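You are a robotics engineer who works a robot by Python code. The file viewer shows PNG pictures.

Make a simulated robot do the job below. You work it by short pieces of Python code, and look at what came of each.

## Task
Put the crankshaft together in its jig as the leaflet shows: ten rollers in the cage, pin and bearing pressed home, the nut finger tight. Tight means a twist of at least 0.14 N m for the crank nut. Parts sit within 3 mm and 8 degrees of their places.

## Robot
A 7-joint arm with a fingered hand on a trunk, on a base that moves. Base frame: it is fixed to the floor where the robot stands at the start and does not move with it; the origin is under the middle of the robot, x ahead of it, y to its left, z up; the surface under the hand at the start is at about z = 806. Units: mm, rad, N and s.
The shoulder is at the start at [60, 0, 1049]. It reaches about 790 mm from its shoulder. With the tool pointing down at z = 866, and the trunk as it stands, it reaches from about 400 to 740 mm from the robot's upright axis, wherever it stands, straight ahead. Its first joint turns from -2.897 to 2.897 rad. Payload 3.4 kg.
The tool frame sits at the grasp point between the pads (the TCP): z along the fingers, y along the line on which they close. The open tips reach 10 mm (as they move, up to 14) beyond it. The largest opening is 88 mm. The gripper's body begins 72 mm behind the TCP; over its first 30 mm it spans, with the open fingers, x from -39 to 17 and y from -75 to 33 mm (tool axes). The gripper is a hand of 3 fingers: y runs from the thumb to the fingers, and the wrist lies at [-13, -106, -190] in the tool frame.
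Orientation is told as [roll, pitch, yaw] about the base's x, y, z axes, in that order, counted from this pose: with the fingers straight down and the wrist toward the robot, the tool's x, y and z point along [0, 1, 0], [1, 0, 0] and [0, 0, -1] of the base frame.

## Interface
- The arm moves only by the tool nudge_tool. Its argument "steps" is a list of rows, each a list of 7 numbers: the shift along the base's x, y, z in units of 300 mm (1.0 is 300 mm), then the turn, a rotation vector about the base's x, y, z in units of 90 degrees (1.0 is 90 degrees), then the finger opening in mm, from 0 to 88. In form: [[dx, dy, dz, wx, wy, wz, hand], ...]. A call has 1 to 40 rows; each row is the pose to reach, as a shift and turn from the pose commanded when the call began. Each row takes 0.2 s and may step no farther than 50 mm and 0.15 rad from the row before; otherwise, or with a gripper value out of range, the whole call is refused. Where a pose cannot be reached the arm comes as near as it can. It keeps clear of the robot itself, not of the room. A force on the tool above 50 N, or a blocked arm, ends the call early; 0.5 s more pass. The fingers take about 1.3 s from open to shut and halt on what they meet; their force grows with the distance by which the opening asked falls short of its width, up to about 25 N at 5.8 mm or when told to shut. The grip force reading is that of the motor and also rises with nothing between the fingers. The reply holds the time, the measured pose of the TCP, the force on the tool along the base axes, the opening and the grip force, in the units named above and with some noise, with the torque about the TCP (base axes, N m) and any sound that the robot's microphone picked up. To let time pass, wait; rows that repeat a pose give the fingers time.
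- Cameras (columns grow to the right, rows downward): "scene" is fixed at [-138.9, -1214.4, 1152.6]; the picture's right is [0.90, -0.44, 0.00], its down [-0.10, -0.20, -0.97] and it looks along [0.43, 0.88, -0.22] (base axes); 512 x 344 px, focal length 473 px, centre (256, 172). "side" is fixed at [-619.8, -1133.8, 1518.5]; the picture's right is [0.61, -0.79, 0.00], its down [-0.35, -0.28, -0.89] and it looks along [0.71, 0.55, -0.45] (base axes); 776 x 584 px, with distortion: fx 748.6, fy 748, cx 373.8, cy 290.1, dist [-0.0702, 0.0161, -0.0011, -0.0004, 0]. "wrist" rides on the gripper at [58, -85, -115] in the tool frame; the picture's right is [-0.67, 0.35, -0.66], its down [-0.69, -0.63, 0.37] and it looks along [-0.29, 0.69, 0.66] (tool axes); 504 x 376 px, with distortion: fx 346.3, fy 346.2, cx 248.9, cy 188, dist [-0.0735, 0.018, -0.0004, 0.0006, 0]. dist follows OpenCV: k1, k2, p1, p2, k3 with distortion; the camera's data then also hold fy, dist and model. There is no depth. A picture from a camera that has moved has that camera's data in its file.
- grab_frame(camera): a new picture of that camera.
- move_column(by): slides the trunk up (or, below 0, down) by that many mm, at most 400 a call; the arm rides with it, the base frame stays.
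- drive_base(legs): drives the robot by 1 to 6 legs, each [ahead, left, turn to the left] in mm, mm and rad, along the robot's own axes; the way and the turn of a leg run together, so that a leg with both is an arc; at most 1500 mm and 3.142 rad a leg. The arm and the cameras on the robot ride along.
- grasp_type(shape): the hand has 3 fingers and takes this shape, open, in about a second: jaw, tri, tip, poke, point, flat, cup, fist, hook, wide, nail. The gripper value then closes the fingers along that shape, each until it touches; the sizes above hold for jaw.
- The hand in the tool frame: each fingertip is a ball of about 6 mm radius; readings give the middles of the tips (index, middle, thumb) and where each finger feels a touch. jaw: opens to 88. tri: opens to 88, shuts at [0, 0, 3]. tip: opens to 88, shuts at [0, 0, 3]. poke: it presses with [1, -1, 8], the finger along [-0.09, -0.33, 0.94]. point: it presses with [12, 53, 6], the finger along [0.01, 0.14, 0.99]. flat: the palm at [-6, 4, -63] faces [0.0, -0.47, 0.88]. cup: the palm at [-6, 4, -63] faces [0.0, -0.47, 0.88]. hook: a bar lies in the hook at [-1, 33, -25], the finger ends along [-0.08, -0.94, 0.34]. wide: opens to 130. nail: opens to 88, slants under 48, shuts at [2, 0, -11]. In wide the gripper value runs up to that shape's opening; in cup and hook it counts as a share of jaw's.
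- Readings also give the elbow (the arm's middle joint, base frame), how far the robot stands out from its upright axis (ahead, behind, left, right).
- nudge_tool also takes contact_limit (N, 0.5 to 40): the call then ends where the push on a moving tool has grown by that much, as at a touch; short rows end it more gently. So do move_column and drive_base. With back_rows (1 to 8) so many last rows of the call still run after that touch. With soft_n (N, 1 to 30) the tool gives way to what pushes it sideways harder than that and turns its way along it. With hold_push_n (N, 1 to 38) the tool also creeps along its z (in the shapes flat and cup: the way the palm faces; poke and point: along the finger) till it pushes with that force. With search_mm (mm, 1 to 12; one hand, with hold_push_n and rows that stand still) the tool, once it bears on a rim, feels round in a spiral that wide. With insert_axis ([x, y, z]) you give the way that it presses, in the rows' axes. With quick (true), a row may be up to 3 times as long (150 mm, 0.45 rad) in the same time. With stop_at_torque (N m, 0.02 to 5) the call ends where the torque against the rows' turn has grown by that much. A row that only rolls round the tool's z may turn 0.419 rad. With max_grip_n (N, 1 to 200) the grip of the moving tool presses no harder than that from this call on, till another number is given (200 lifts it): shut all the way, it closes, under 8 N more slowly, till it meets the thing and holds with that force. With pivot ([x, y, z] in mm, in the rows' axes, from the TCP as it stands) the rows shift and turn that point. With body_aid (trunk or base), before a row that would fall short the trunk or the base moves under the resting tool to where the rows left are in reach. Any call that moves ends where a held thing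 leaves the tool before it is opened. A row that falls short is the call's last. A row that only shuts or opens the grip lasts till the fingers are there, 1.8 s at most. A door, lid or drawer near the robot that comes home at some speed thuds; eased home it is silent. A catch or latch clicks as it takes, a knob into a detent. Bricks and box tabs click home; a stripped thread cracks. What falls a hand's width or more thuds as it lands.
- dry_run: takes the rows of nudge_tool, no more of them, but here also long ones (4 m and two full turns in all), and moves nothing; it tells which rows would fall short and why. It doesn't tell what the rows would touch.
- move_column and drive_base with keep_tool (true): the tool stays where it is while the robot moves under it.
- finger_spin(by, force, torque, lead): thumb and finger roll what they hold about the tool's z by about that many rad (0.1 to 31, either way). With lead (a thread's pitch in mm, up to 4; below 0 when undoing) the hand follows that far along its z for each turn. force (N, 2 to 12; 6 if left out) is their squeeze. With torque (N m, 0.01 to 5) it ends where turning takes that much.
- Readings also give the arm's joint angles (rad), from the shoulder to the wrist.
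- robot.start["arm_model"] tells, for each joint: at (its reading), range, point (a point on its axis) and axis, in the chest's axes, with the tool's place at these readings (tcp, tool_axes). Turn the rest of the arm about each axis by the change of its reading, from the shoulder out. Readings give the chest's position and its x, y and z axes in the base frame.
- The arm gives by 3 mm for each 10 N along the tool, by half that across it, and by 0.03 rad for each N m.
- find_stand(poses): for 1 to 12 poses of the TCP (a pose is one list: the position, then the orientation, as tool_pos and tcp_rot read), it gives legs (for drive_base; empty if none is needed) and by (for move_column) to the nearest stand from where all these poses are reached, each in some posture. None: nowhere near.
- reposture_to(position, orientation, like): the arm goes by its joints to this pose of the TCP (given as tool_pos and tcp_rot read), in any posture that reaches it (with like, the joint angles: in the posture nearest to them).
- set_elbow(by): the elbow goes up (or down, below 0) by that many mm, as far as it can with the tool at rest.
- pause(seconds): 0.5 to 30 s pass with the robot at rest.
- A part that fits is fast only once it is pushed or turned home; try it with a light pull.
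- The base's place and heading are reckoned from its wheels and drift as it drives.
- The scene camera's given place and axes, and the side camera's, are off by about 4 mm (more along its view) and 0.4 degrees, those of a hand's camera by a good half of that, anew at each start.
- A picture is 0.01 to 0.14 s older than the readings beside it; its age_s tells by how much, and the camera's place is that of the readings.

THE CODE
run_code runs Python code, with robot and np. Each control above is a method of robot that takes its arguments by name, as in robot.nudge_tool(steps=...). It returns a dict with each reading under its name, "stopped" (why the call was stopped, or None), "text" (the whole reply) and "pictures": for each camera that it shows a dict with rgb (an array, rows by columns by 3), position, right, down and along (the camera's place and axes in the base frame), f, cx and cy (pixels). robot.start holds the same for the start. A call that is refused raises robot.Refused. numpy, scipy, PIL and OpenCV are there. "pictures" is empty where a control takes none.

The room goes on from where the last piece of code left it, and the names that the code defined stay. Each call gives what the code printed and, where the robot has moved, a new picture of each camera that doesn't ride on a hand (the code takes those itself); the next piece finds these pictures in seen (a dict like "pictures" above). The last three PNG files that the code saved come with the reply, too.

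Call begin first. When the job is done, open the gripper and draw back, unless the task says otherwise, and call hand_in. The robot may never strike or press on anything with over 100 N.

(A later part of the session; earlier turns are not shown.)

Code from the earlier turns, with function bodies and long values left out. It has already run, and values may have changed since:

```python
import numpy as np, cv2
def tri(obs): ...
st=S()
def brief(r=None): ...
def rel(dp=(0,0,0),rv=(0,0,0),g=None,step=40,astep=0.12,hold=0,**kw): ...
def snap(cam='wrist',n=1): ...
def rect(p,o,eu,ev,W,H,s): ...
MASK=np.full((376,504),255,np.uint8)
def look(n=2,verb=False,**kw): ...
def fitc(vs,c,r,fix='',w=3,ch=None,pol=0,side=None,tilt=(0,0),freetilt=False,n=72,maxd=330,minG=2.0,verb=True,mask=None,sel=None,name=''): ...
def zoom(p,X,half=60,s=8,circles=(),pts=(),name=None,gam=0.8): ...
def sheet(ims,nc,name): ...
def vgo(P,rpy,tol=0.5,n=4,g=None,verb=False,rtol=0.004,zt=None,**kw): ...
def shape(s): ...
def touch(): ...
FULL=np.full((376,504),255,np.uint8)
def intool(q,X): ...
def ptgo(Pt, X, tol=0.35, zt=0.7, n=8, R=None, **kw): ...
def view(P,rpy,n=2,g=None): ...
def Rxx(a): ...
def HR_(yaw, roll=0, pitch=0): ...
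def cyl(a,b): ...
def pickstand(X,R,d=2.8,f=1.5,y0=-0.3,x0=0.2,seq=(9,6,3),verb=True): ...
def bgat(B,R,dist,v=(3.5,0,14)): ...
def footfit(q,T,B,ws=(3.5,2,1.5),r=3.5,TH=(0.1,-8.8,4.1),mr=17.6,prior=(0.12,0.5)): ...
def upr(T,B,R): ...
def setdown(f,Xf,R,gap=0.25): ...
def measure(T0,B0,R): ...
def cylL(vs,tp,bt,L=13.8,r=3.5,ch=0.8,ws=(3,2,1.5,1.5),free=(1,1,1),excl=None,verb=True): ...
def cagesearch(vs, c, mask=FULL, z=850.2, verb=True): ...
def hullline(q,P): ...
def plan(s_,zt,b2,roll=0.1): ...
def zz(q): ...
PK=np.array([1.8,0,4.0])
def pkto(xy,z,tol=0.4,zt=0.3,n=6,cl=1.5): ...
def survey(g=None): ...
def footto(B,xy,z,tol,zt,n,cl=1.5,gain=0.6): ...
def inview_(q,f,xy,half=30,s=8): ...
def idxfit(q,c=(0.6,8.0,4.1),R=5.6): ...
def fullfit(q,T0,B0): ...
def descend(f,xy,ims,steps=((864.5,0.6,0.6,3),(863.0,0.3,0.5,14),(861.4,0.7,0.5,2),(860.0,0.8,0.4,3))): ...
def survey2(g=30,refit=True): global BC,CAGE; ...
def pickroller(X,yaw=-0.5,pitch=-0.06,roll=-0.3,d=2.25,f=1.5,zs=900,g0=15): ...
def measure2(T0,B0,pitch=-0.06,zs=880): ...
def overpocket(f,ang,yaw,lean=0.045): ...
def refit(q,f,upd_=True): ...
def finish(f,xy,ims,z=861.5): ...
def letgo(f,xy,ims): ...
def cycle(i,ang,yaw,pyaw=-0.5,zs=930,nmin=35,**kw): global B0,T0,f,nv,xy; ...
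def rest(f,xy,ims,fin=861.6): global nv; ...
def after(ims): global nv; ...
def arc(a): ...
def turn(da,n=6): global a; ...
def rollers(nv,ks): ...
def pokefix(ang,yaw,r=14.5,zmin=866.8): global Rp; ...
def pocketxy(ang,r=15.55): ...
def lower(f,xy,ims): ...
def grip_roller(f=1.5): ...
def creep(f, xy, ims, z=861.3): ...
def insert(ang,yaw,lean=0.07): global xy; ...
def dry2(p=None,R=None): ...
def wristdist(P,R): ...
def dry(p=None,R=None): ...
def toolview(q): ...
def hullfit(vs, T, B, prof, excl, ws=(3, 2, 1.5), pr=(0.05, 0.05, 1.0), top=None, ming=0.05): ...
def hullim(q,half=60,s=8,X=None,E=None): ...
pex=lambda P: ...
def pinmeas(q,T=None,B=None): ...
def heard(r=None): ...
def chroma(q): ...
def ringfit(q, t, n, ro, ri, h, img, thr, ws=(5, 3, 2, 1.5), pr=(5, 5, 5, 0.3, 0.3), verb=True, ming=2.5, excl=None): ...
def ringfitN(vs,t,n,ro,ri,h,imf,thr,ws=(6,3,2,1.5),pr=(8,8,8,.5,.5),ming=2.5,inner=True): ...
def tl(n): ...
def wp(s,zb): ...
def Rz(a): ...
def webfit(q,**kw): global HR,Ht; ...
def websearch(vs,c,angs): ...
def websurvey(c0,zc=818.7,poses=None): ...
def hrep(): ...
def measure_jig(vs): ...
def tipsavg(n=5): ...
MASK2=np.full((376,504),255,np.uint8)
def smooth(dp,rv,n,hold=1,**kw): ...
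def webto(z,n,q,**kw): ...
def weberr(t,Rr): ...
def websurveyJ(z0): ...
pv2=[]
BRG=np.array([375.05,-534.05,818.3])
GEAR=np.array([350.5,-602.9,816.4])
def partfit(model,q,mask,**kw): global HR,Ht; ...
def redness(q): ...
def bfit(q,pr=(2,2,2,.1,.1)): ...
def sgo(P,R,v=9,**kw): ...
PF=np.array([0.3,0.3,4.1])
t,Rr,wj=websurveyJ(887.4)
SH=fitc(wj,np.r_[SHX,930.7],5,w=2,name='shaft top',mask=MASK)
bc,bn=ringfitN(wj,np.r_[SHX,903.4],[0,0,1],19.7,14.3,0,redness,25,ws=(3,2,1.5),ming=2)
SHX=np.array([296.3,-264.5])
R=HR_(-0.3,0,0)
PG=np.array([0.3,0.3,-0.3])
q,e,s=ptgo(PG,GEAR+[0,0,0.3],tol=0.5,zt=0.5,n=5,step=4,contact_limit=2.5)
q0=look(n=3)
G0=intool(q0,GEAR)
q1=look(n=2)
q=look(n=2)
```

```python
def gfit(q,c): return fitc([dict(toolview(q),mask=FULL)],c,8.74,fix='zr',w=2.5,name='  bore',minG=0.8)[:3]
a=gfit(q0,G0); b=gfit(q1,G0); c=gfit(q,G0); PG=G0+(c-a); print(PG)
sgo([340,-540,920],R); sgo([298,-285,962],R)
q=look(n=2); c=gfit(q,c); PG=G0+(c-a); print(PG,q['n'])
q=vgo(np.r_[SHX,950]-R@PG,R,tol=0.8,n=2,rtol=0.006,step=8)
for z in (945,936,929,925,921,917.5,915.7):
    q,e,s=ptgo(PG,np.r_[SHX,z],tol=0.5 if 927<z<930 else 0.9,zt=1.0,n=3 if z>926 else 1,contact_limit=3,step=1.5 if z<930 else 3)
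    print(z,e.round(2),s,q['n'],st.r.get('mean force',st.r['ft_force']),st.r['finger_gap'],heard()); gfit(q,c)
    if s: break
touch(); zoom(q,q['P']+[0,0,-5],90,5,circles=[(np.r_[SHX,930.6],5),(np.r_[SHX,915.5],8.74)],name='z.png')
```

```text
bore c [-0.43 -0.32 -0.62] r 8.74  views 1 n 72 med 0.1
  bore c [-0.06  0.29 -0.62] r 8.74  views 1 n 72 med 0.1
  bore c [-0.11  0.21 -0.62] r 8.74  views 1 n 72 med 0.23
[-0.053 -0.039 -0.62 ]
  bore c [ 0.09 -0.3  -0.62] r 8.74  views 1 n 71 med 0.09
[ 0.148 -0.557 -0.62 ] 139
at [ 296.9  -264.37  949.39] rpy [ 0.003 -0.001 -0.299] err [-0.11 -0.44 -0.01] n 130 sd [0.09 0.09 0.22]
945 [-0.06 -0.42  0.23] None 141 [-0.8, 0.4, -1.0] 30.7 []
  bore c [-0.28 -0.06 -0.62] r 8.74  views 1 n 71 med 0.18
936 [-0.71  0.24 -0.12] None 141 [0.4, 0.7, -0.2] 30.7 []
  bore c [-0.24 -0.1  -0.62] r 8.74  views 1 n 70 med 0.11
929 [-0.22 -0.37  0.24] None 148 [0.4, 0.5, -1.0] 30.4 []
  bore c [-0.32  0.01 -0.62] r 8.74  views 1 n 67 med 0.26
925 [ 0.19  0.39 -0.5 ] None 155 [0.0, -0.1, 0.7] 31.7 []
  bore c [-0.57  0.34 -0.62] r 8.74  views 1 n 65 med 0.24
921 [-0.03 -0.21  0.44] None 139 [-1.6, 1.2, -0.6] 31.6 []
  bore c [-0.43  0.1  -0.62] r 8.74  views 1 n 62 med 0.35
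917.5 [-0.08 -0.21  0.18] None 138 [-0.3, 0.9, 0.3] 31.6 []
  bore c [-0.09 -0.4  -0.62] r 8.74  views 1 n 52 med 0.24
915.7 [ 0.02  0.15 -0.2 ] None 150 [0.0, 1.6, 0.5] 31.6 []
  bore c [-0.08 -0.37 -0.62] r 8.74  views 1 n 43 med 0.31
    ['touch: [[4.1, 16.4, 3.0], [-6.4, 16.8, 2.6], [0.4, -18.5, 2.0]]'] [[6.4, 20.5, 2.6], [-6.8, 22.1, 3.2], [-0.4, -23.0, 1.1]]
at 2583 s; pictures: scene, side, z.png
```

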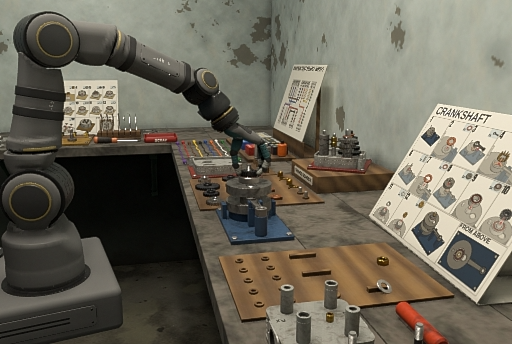

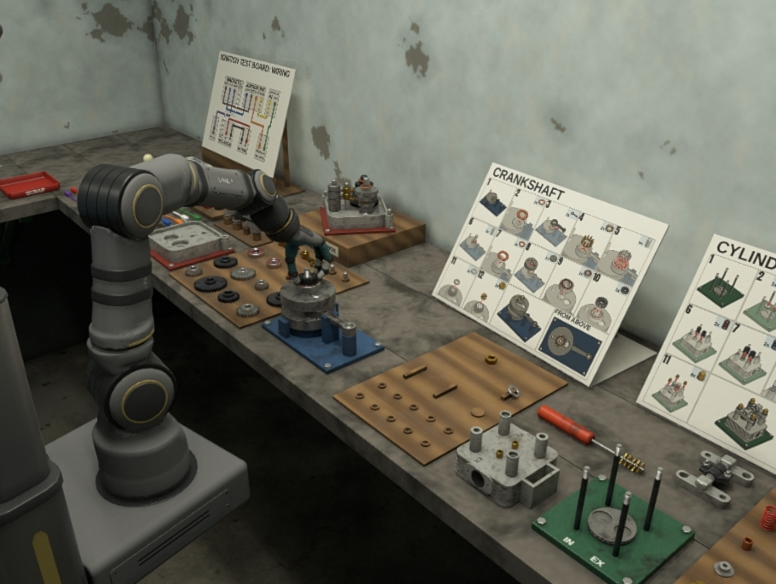

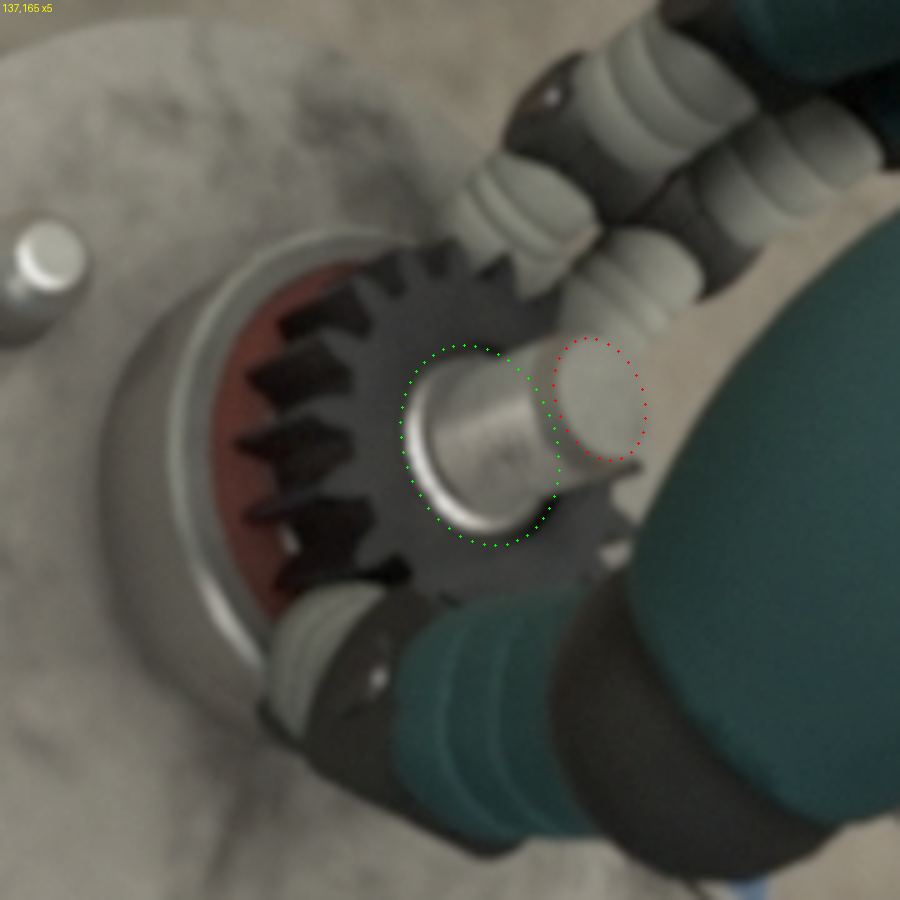

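```python
r=rel((0,0,-1),step=0.5,hold=1,contact_limit=3); brief()
rel(g=44,hold=3); rel((0,0,15),step=4,hold=1); rel(g=19,hold=3,max_grip_n=200); touch()
q,e,s=ptgo(PF,np.r_[SHX,925.],tol=0.6,zt=0.8,n=3,step=2,contact_limit=3); print(e,s)
for i in range(6):
    r=rel((0,0,-1.8),step=1,hold=2); q=look(n=1); F=r.get('mean force',r['ft_force'])
    print(i,'balls',(q['P']+q['R']@PF).round(1),'F',F,r['stopped'],heard())
    if F[2]>9 or r['stopped']: break
rel((0,0,7),step=2,hold=1); rel((0,0,10),g=30,step=4,hold=1); rel((0,0,25),step=10,hold=1)
sgo([320,-500,960],R,v=25); sgo([340,-660,925],R,v=20)
sv=[]
for P,Rv in (([345,-700,900],HR_(-0.4,0,0)),([335,-705,895],HR_(-0.9,0,0)),([360,-700,895],HR_(0.1,0.1,0.1)),([310,-690,880],HR_(-0.3,-0.3,0)),([365,-715,905],HR_(-0.5,0.25,0.2))):
    q=view(P,Rv,n=3,g=50)
    if q: sv.append(q); print(q['n'],q['sd'].round(2))
sheet([zoom(v,[330,-684,810],50,6) for v in sv],3,'z.png')
```

```text
t 2584.2 pos [295.8, -265.7, 914.5] rot [0.004, -0.002, -0.3] F [-0.8, 2.3, 3.7] T [0.0, 0.0, -0.02] gap 31.7 gf 5.7 stop: None
    touch: [[5.6, 16.4, 2.9], [-6.8, 17.8, 4.7], [-0.3, -18.1, 2.1]] | joints allow a turn about the tool's z of: [1.92, -0.349]
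    [] [[6.8, 14.9, 2.8], [-7.0, 15.6, 2.8], [0.2, -15.9, 2.1]]
[-0.17  -0.064 -0.322] None
0 balls [ 296.  -263.4  923.4] F [-0.19, -0.02, 0.03] None []
1 balls [ 296.3 -263.8  923. ] F [0.89, 1.22, 4.18] None []
2 balls [ 295.8 -264.7  922.8] F [0.94, -0.37, 7.77] None []
3 balls [ 296.3 -264.2  922.7] F [1.21, 1.03, 10.44] None []
62 [0.12 0.12 0.19]
89 [0.11 0.08 0.18]
skip [360, -700, 895] too stretched 607
61 [0.1  0.12 0.18]
skip [365, -715, 905] too stretched 606
at 2611 s; pictures: scene, side, z.png
```

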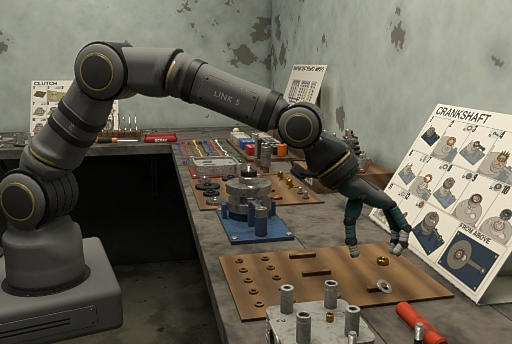

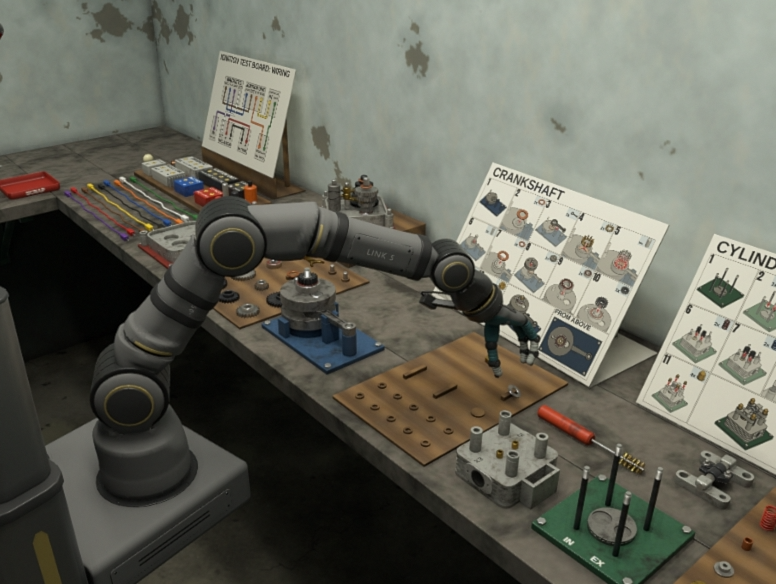

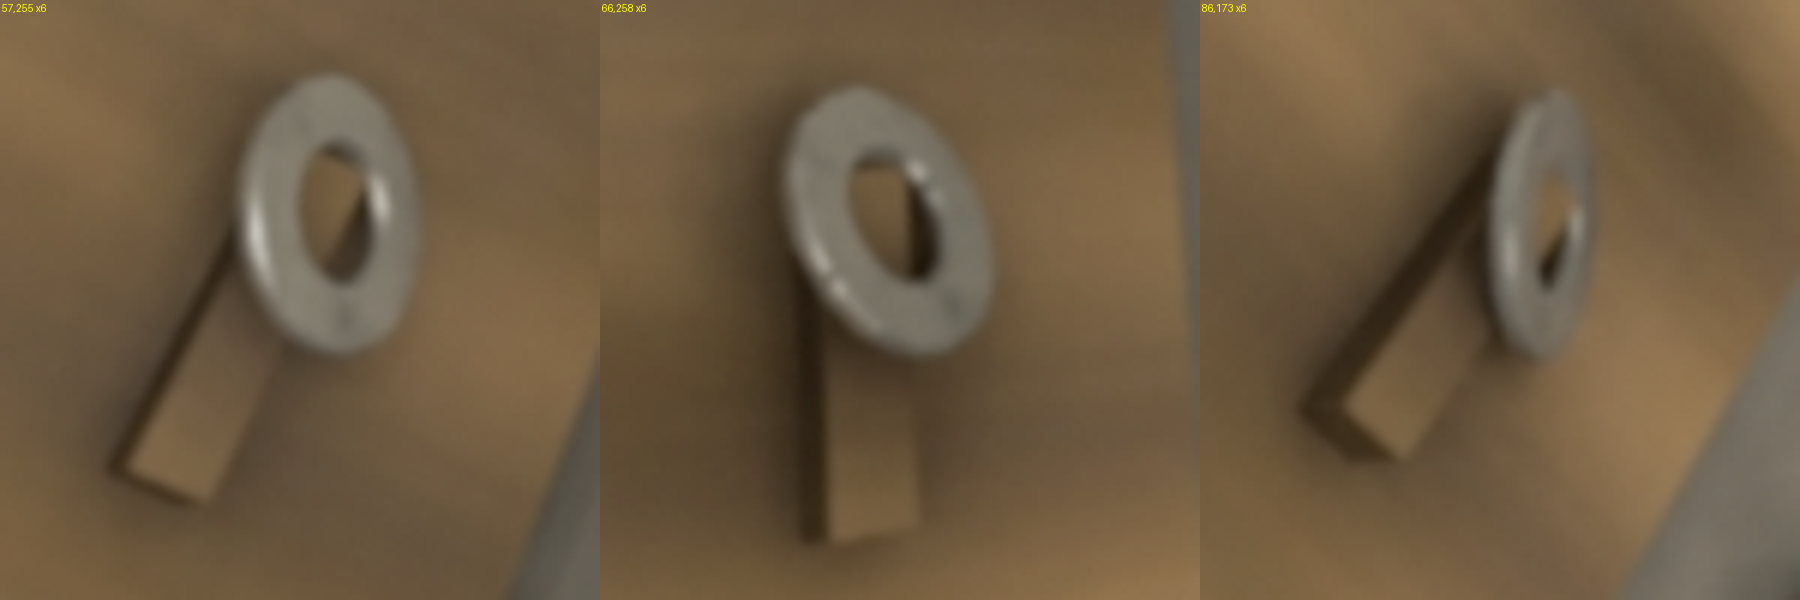

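```python
def greyness(q): return 75-chroma(q)
print(np.percentile(greyness(sv[0])[260:340,60:150],[5,25,50,75,90,95]))
X,e=tri([(sv[0],57+335/6,255+213/6),(sv[1],66+(893-600)/6,258+218/6),(sv[2],86+(1553-1200)/6,173+222/6)]); print(X,e)
sc,sn=ringfitN(sv,X,[0.1,-0.6,0.75],12,6.5,2.5,greyness,42,ws=(6,4,2,1.5),inner=False)
for pts in ([(sv[0],57+125/6,255+468/6),(sv[1],66+(830-600)/6,258+541/6),(sv[2],86+(1343-1200)/6,173+405/6)],[(sv[0],57+207/6,255+502/6),(sv[1],66+(919-600)/6,258+524/6),(sv[2],86+(1402-1200)/6,173+461/6)],[(sv[0],57+366/6,255+176/6),(sv[1],66+(907-600)/6,258+168/6)]):
    print(tri([(v,u-.5,w-.5) for v,u,w in pts]))
sheet([zoom(v,[330,-684,810],50,6,circles=[(sc,12,tl(sn)),(sc,6.5,tl(sn))]) for v in sv],3,'z.png')
```

```text
[12.544 15.945 19.156 23.611 51.707 56.194]
[ 337.423 -683.452  814.335] [array([-0.1, -0.2]), array([0.3, 0. ]), array([-0.1, -0. ])]
ring [ 337.81 -684.21  813.91] n [ 0.153 -0.5    0.853] tilt 31.5 N 176 med 0.27
(array([ 312.87 , -671.499,  812.531]), [array([0.2, 0.1]), array([0.1, 0.1]), array([-0.1, -0.3])])
(array([ 311.36 , -679.371,  812.012]), [array([0.4, 0.2]), array([-0.2,  0.2]), array([-0.1, -0.3])])
(array([ 341.809, -685.601,  813.733]), [array([ 0.3, -0.1]), array([-0.3,  0.2])])
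at 2611 s; pictures: z.png
```

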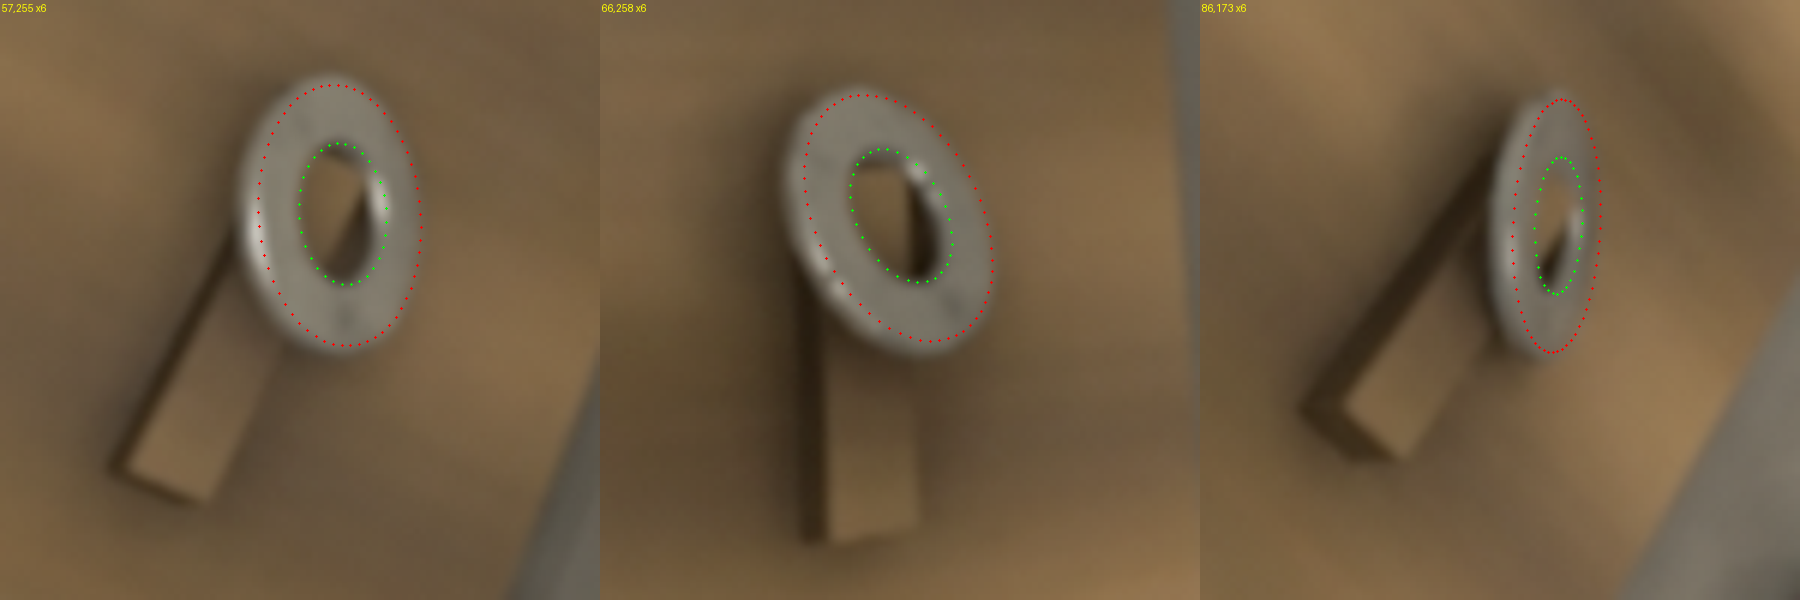

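```python
R=HR_(-0.5,0,0); dg=np.array([0.707,-0.707]); C0=sc[:2].copy()
sgo([320,-665,880],R,v=15); shape('poke')
def wp(s,zb): return np.r_[C0+s*dg,zb+6.3]
print(dry(wp(6,812)-R@PK,R)[:40],wristdist(wp(6,812)-R@PK,R))
q,e,s=ptgo(PK,wp(-22,825),tol=0.8,zt=1.5,n=2,step=10); print(e,s,q['n'])
q,e,s=ptgo(PK,wp(-21,813.3),tol=0.8,zt=0.5,n=3,step=2,contact_limit=2); print(e,s,q['n'])
ims=[zoom(q,sc,50,5)]
for s_ in (-14,-9,-4):
    q,e,s=ptgo(PK,wp(s_,813.2),tol=1.2,zt=0.6,n=2,step=1.2,contact_limit=2.5); print(s_,e.round(1),s,q['n'],st.r.get('mean force',st.r['ft_force'])); ims.append(zoom(q,sc,50,5))
    if s: break
sheet(ims,2,'z.png'); s_=snap('scene',3); zoom(s_,sc,25,14,name='z2.png')
```

```text
every row is in reach
fingertips at the  504.55096979764073
[-0.17  -0.464  0.482] None 48
[-0.007  0.4    0.143] None 35
-14 [ 0.3  0.1 -0.4] None 34 [0.6, 0.3, -0.8]
-9 [-0.2  0.3  0.1] None 35 [0.2, 0.3, -0.9]
-4 [-0.2  0.9  0.5] None 30 [-1.0, 0.2, 0.2]
at 2625 s; pictures: scene, side, z.png, z2.png
```

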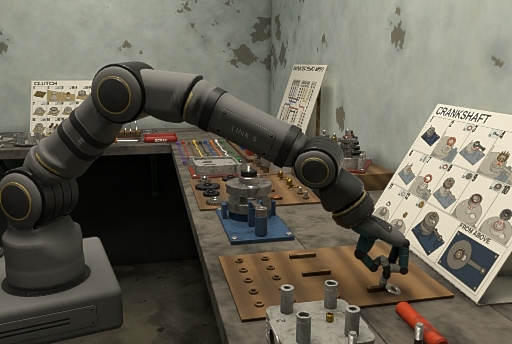

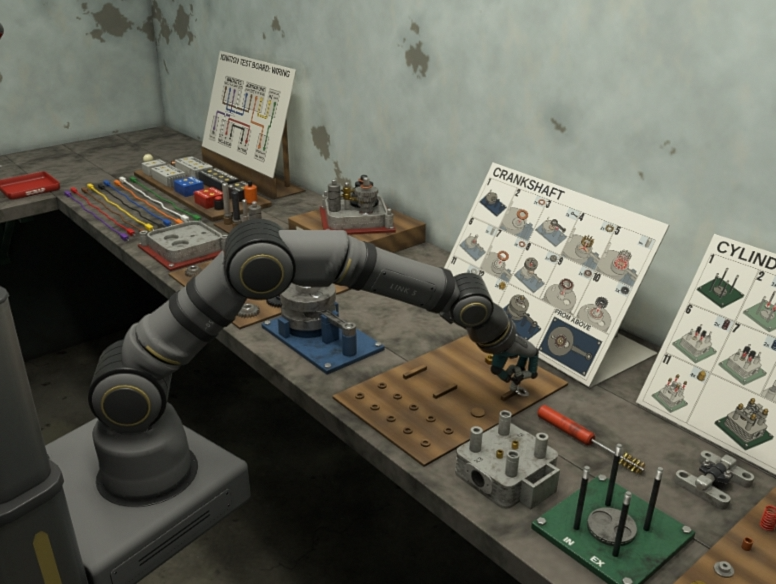

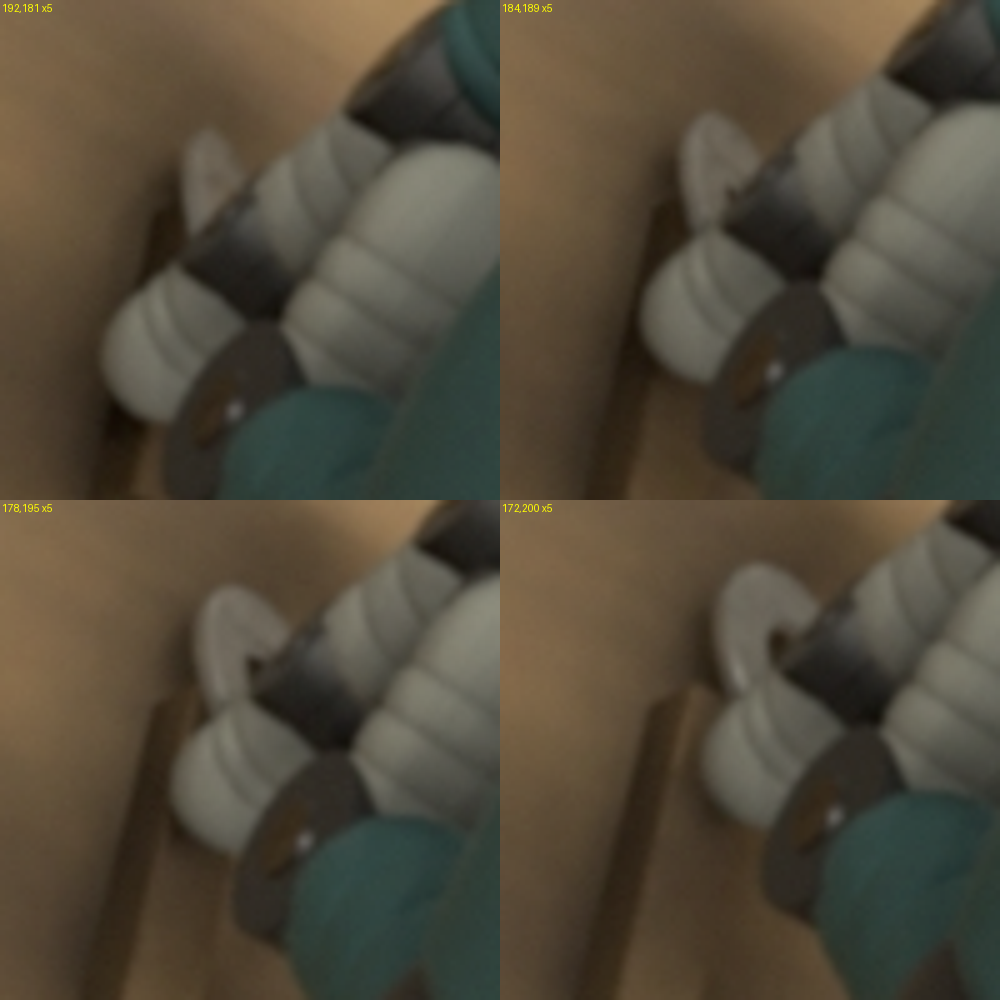

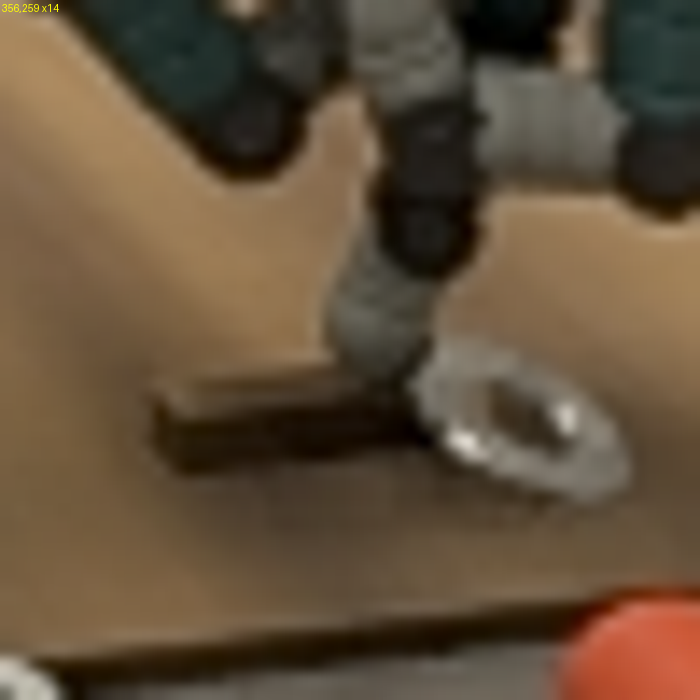

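```python
ims=[]
for s_,zb in ((0,813.0),(3.5,812.8)):
    q,e,s=ptgo(PK,wp(s_,zb),tol=1.0,zt=0.6,n=2,step=1.0,contact_limit=2.5); print(s_,e.round(1),s,q['n'],st.r.get('mean force',st.r['ft_force'])); ims.append(zoom(q,sc,50,5))
    if s: break
rel((0,0,30),step=8,hold=1)
sv=[]
for P,Rv in (([345,-712,870],HR_(-0.5,0,0)),([335,-715,865],HR_(-0.95,0,0))):
    q=view(P,Rv,n=3)
    if q: sv.append(q); print(q['n'],q['sd'].round(2)); ims.append(zoom(q,[350,-696,806],50,5))
sheet(ims,2,'z.png')
sc,sn=ringfitN(sv,[351,-697,806.8],[0,0,1],12.4,6.5,2.5,greyness,42,ws=(8,5,3,2,1.5),inner=False,pr=(8,8,1,.05,.05))
```

```text
0 [-0.6  0.2 -0.4] None 39 [-0.3, 0.8, 0.9]
3.5 [-0.3 -0.1  0.5] None 31 [0.2, 0.1, -0.5]
54 [0.13 0.1  0.19]
78 [0.16 0.17 0.23]
ring [ 351.   -695.42  809.7 ] n [0.033 0.013 0.999] tilt 2.0 N 122 med 0.28
at 2632 s; pictures: scene, side, z.png
```

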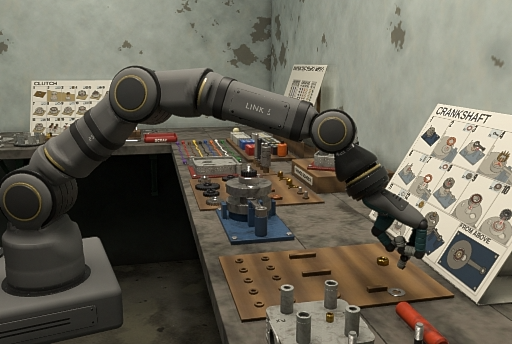

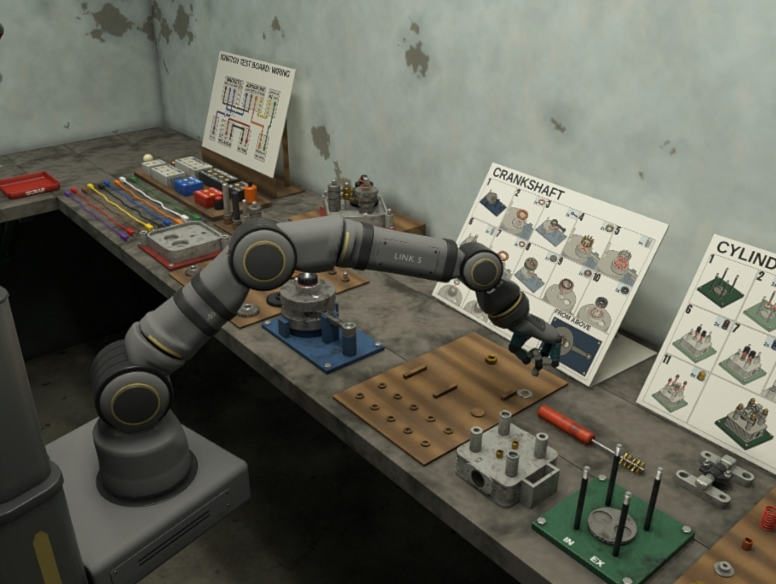

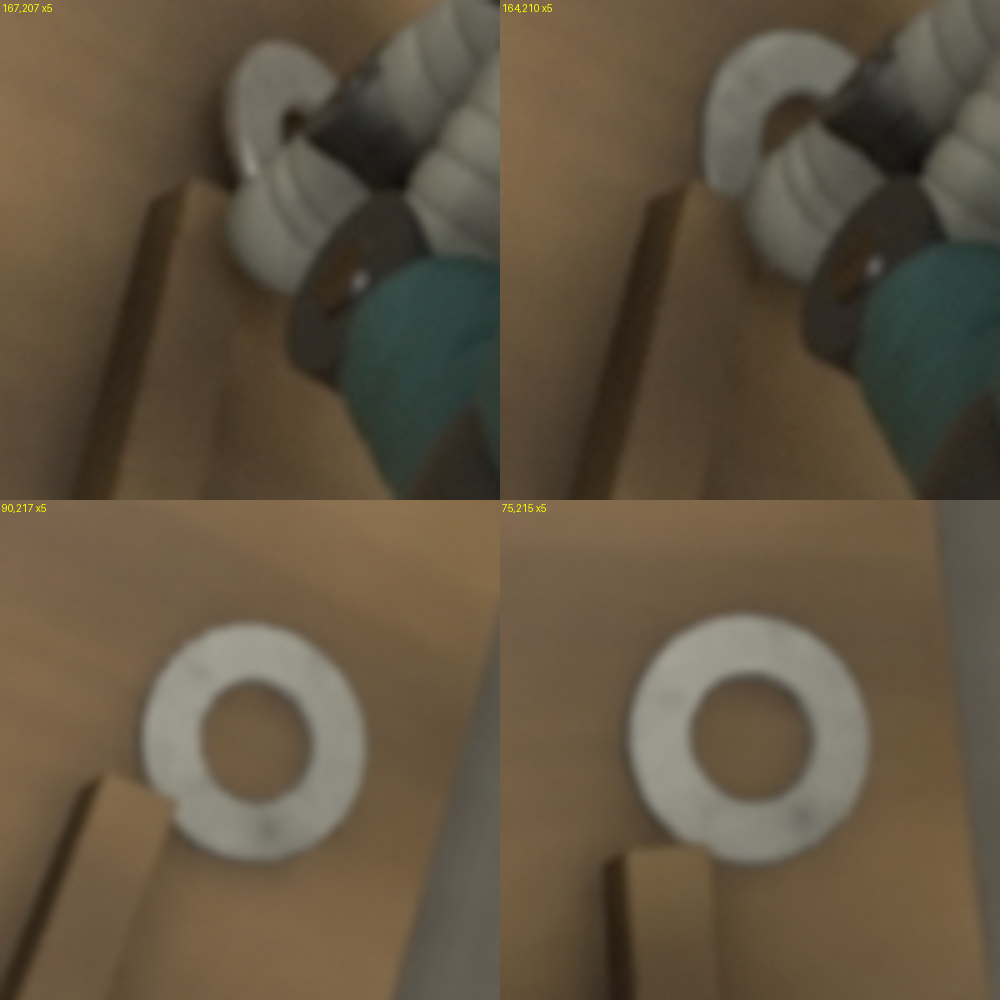

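```python
a=fitc(sv,[351.5,-696.3,806.6],12.4,fix='z',w=4,pol=-1,name='outer',mask=FULL); b=fitc(sv,a[:3],6.7,fix='z',w=3,pol=1,name='inner',mask=FULL)
S0=(a[:2]+b[:2])/2; R=HR_(-0.5,0,0)
sgo(np.r_[S0,835],R,v=10)
q,e,s=ptgo(PK,np.r_[S0,816],tol=0.6,zt=1.0,n=3,step=6,contact_limit=2); print(e,s,q['n'])
q,e,s=ptgo(PK,np.r_[S0,811.0],tol=0.8,zt=0.4,n=3,step=1.2,contact_limit=2); print(e,s,q['n'],st.r.get('mean force',st.r['ft_force']))
ims=[zoom(q,np.r_[S0,806],50,5)]
for xy in (S0+[8,0],S0+[13,10],S0+[13,28],S0+[6,48],S0+[-4,60]):
    q,e,s=ptgo(PK,np.r_[xy,811.0],tol=1.5,zt=0.5,n=2,step=2,contact_limit=3); print(e.round(1),s,q['n'],st.r.get('mean force',st.r['ft_force'])); ims.append(zoom(q,np.r_[xy,806],50,5))
    if s: break
sheet(ims,3,'z.png')
```

```text
outer c [ 351.32 -696.51  806.6 ] r 12.7  views 2 n 143 med 0.11
inner c [ 351.21 -696.39  806.6 ] r 6.71  views 2 n 144 med 0.15
[-0.327  0.238  0.811] None 22
[ 0.03  -0.903  0.134] stopped in row 3: the force on the tool changed by as much as was asked; the commanded pose now lies on the row's line, as far along as the tool got 24 [-0.4, -0.5, 1.6]
[0.2 0.1 0.5] None 23 [-0.2, 0.3, 0.8]
[-0.1  0.4 -0.4] None 24 [0.3, 0.4, 0.5]
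[-0.1  0.2  0.1] None 22 [0.2, -0.3, 0.0]
[-0.1 -0.8 -0.5] None 33 [1.3, -0.7, 0.4]
[ 0.1 -0.6  0.1] None 30 [-0.7, 1.2, 1.2]
at 2651 s; pictures: scene, side, z.png
```

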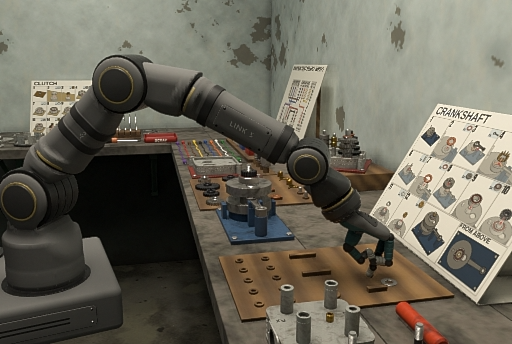

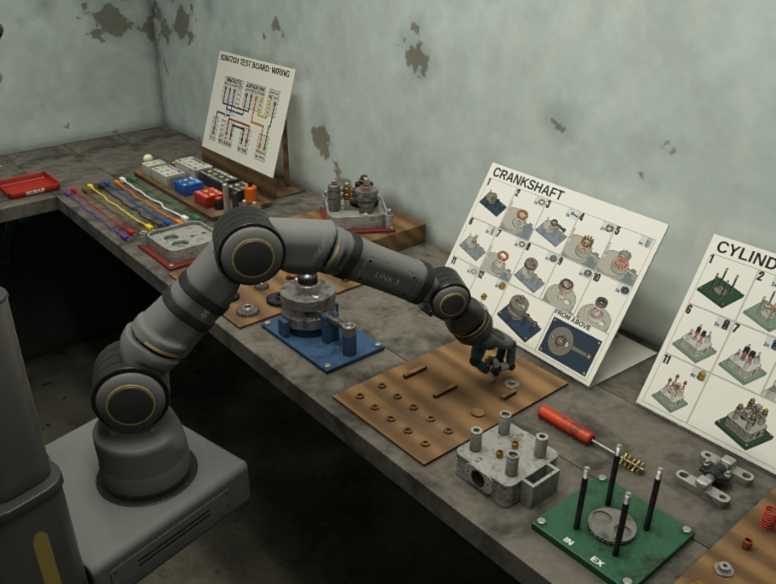

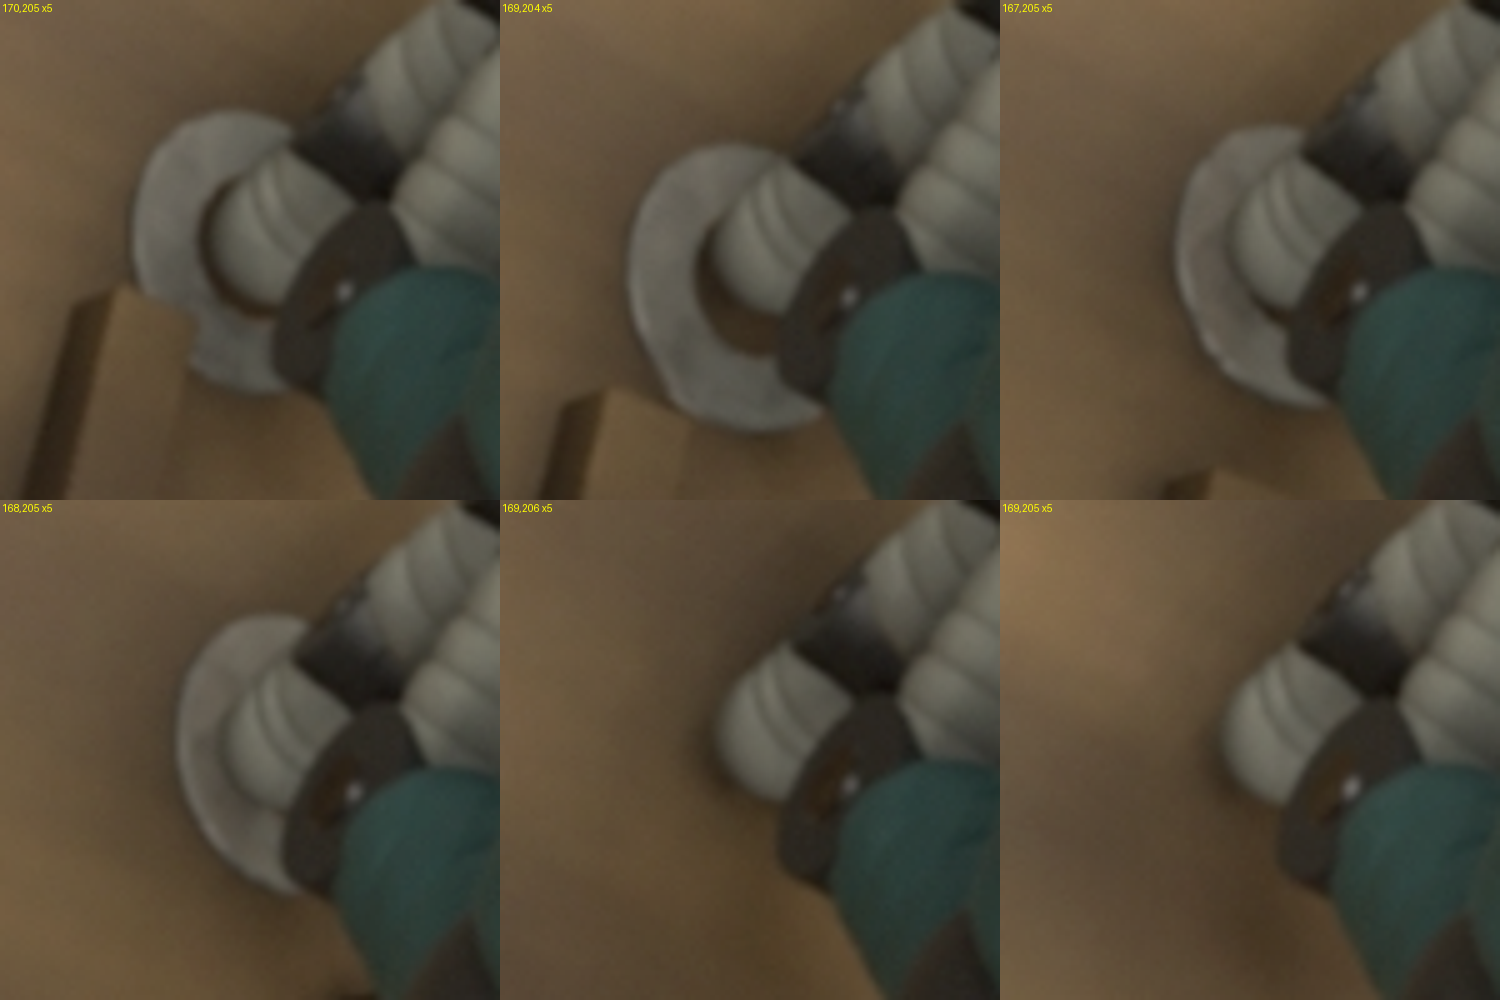

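```python
rel((0,0,35),step=8,hold=1); shape('nail'); rel(g=36,hold=3); print(tipsavg())
sv=[];ims=[]
for P,Rv in (([362,-688,865],HR_(-0.5,0,0)),([350,-690,860],HR_(-0.95,0,0))):
    q=view(P,Rv,n=3)
    if q: sv.append(q); print(q['n'],q['sd'].round(2))
def findblob(q,z,c,half=25):
    a=rect(dict(q,rgb=np.clip(greyness(q)*3,0,255).astype(np.uint8)),[c[0]+half,c[1]+half,z],[0,-1,0],[-1,0,0],2*half,2*half,2).astype(np.float32)
    yy,xx=np.mgrid[-28:29,-28:29]; rr=np.hypot(xx,yy)/2; k=((rr<12.5)&(rr>6.8)).astype(np.float32); k-=k.mean()
    m=cv2.filter2D(a,-1,k); v,u=np.unravel_index(np.argmax(m),m.shape); return np.array([c[0]+half-v/2,c[1]+half-u/2,z])
c=findblob(sv[0],806.6,[362,-666]); print(c)
a=fitc(sv,c,12.7,fix='z',w=3,pol=-1,name='outer',mask=MASK); b=fitc(sv,a[:3],6.7,fix='z',w=2,pol=1,name='inner',mask=MASK)
SW=np.r_[(a[:2]+b[:2])/2,806.6]
sheet([zoom(v,SW,70,5,circles=[(SW,12.7)]) for v in sv],2,'z.png')
```

```text
[[0.2, 23.9, -9.6], [-7.2, -2.1, -40.6], [1.4, -25.2, -11.0]]
55 [0.12 0.08 0.17]
81 [0.1  0.08 0.17]
[ 364.  -664.   806.6]
outer c [ 363.99 -664.52  806.6 ] r 12.72  views 2 n 144 med 0.1
inner c [ 363.93 -664.38  806.6 ] r 6.67  views 2 n 144 med 0.16
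at 2661 s; pictures: scene, side, z.png
```

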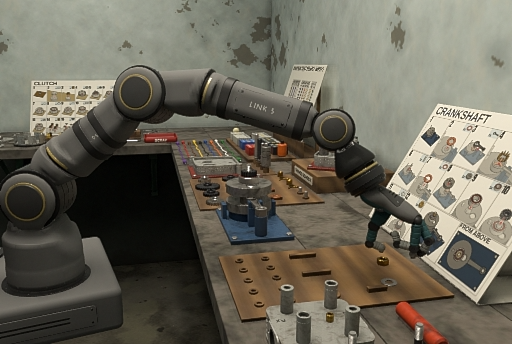

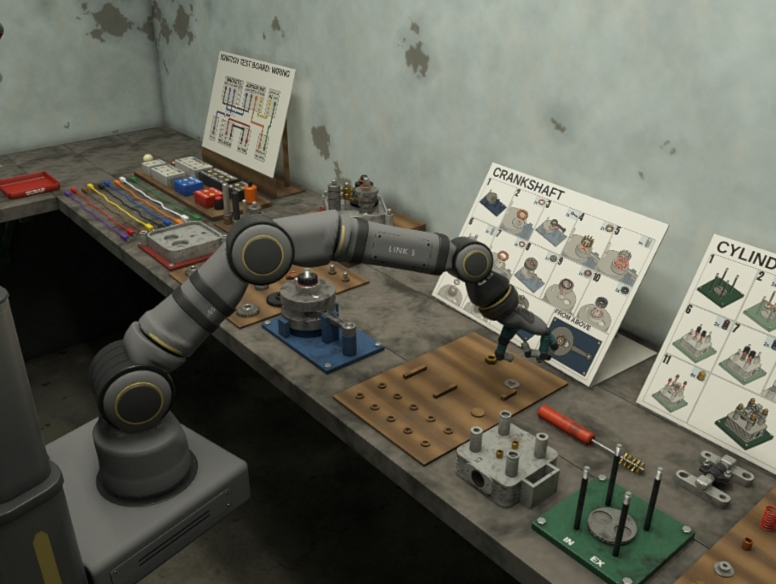

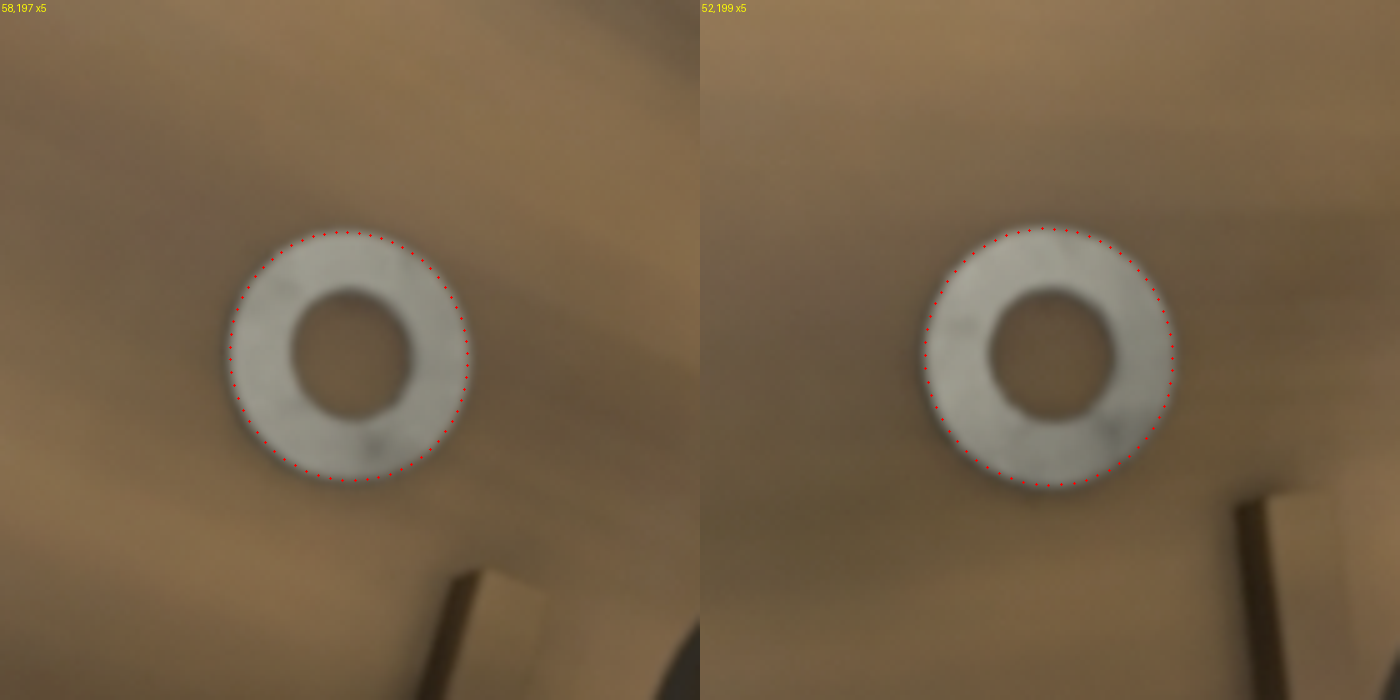

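```python
R=HR_(-0.55,0,0); Pt=np.array([1.7,-0.7,-2.9])
print(wristdist(SW-R@Pt,R)); sgo(np.r_[SW[:2],830]-R@Pt,R)
q=vgo(np.r_[SW[:2],818]-R@Pt,R,tol=0.8,n=2,rtol=0.008,step=8)
q,e,s=ptgo(Pt,np.r_[SW[:2],808.5],tol=0.4,zt=0.8,n=6,step=4,contact_limit=3); print(e,s,q['n'])
ims=[zoom(q,SW,60,4)]
r=rel(hold=7,hold_push_n=3); brief(); q0=look(n=2); print('washer in tool',intool(q0,SW)); ims.append(zoom(q0,SW,60,4,circles=[(SW,12.7)]))
r=rel(g=0,hold=6,hold_push_n=3,max_grip_n=5); brief(); touch(); q1=look(n=2); ims.append(zoom(q1,SW,60,4,circles=[(SW,12.7)]))
r=rel((0,0,16),step=8,hold=2); brief(); touch(); q=look(n=2); ims.append(zoom(q,q['P']+q['R']@Pt,60,4))
sheet(ims,2,'z.png')
```

```text
503.18493915439313
at [ 363.24 -665.57  815.04] rpy [-0.004  0.002 -0.548] err [ 0.43 -0.69  0.06] n 26 sd [0.17 0.11 0.19]
[ 0.09   0.312 -0.489] None 28
t 2671.2 pos [361.7, -666.1, 802.6] rot [-0.005, -0.002, -0.549] F [0.14, -0.18, 1.73] T [-0.03, -0.05, 0.0] gap 35.5 gf 0.0 stop: None
    touch: [[3.8, 20.5, -3.5], -, [-3.1, -20.8, -5.2]] | joints allow a turn about the tool's z of: [1.222, -0.873]
washer in tool [ 2.294 -0.624 -5.244]
t 2673.0 pos [361.4, -666.3, 803.1] rot [-0.005, -0.002, -0.549] F [0.61, -0.5, 3.06] T [0.01, -0.05, -0.03] gap 18.8 gf 5.3 stop: None
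    touch: [[3.2, 11.5, -4.1], -, [0.9, -14.1, -5.7]] | joints allow a turn about the tool's z of: [1.222, -0.873]
    ['touch: [[3.2, 11.5, -4.1], -, [0.9, -14.1, -5.7]]'] [[2.2, 14.9, -9.8], [-6.8, -3.2, -44.5], [2.3, -17.9, -11.3]]
t 2674.0 pos [362.6, -666.2, 816.2] rot [-0.005, 0.0, -0.549] F [0.06, 0.59, 0.4] T [0.01, 0.04, 0.03] gap 18.0 gf 5.3 stop: None
    touch: [[1.8, 11.9, -3.8], -, [1.0, -13.6, -4.6]] | joints allow a turn about the tool's z of: [1.222, -0.873]
    ['touch: [[1.8, 11.9, -3.8], -, [1.0, -13.6, -4.6]]'] [[2.2, 15.1, -9.4], [-7.7, -1.7, -48.6], [2.3, -17.9, -11.3]]
at 2674 s; pictures: scene, side, z.png
```

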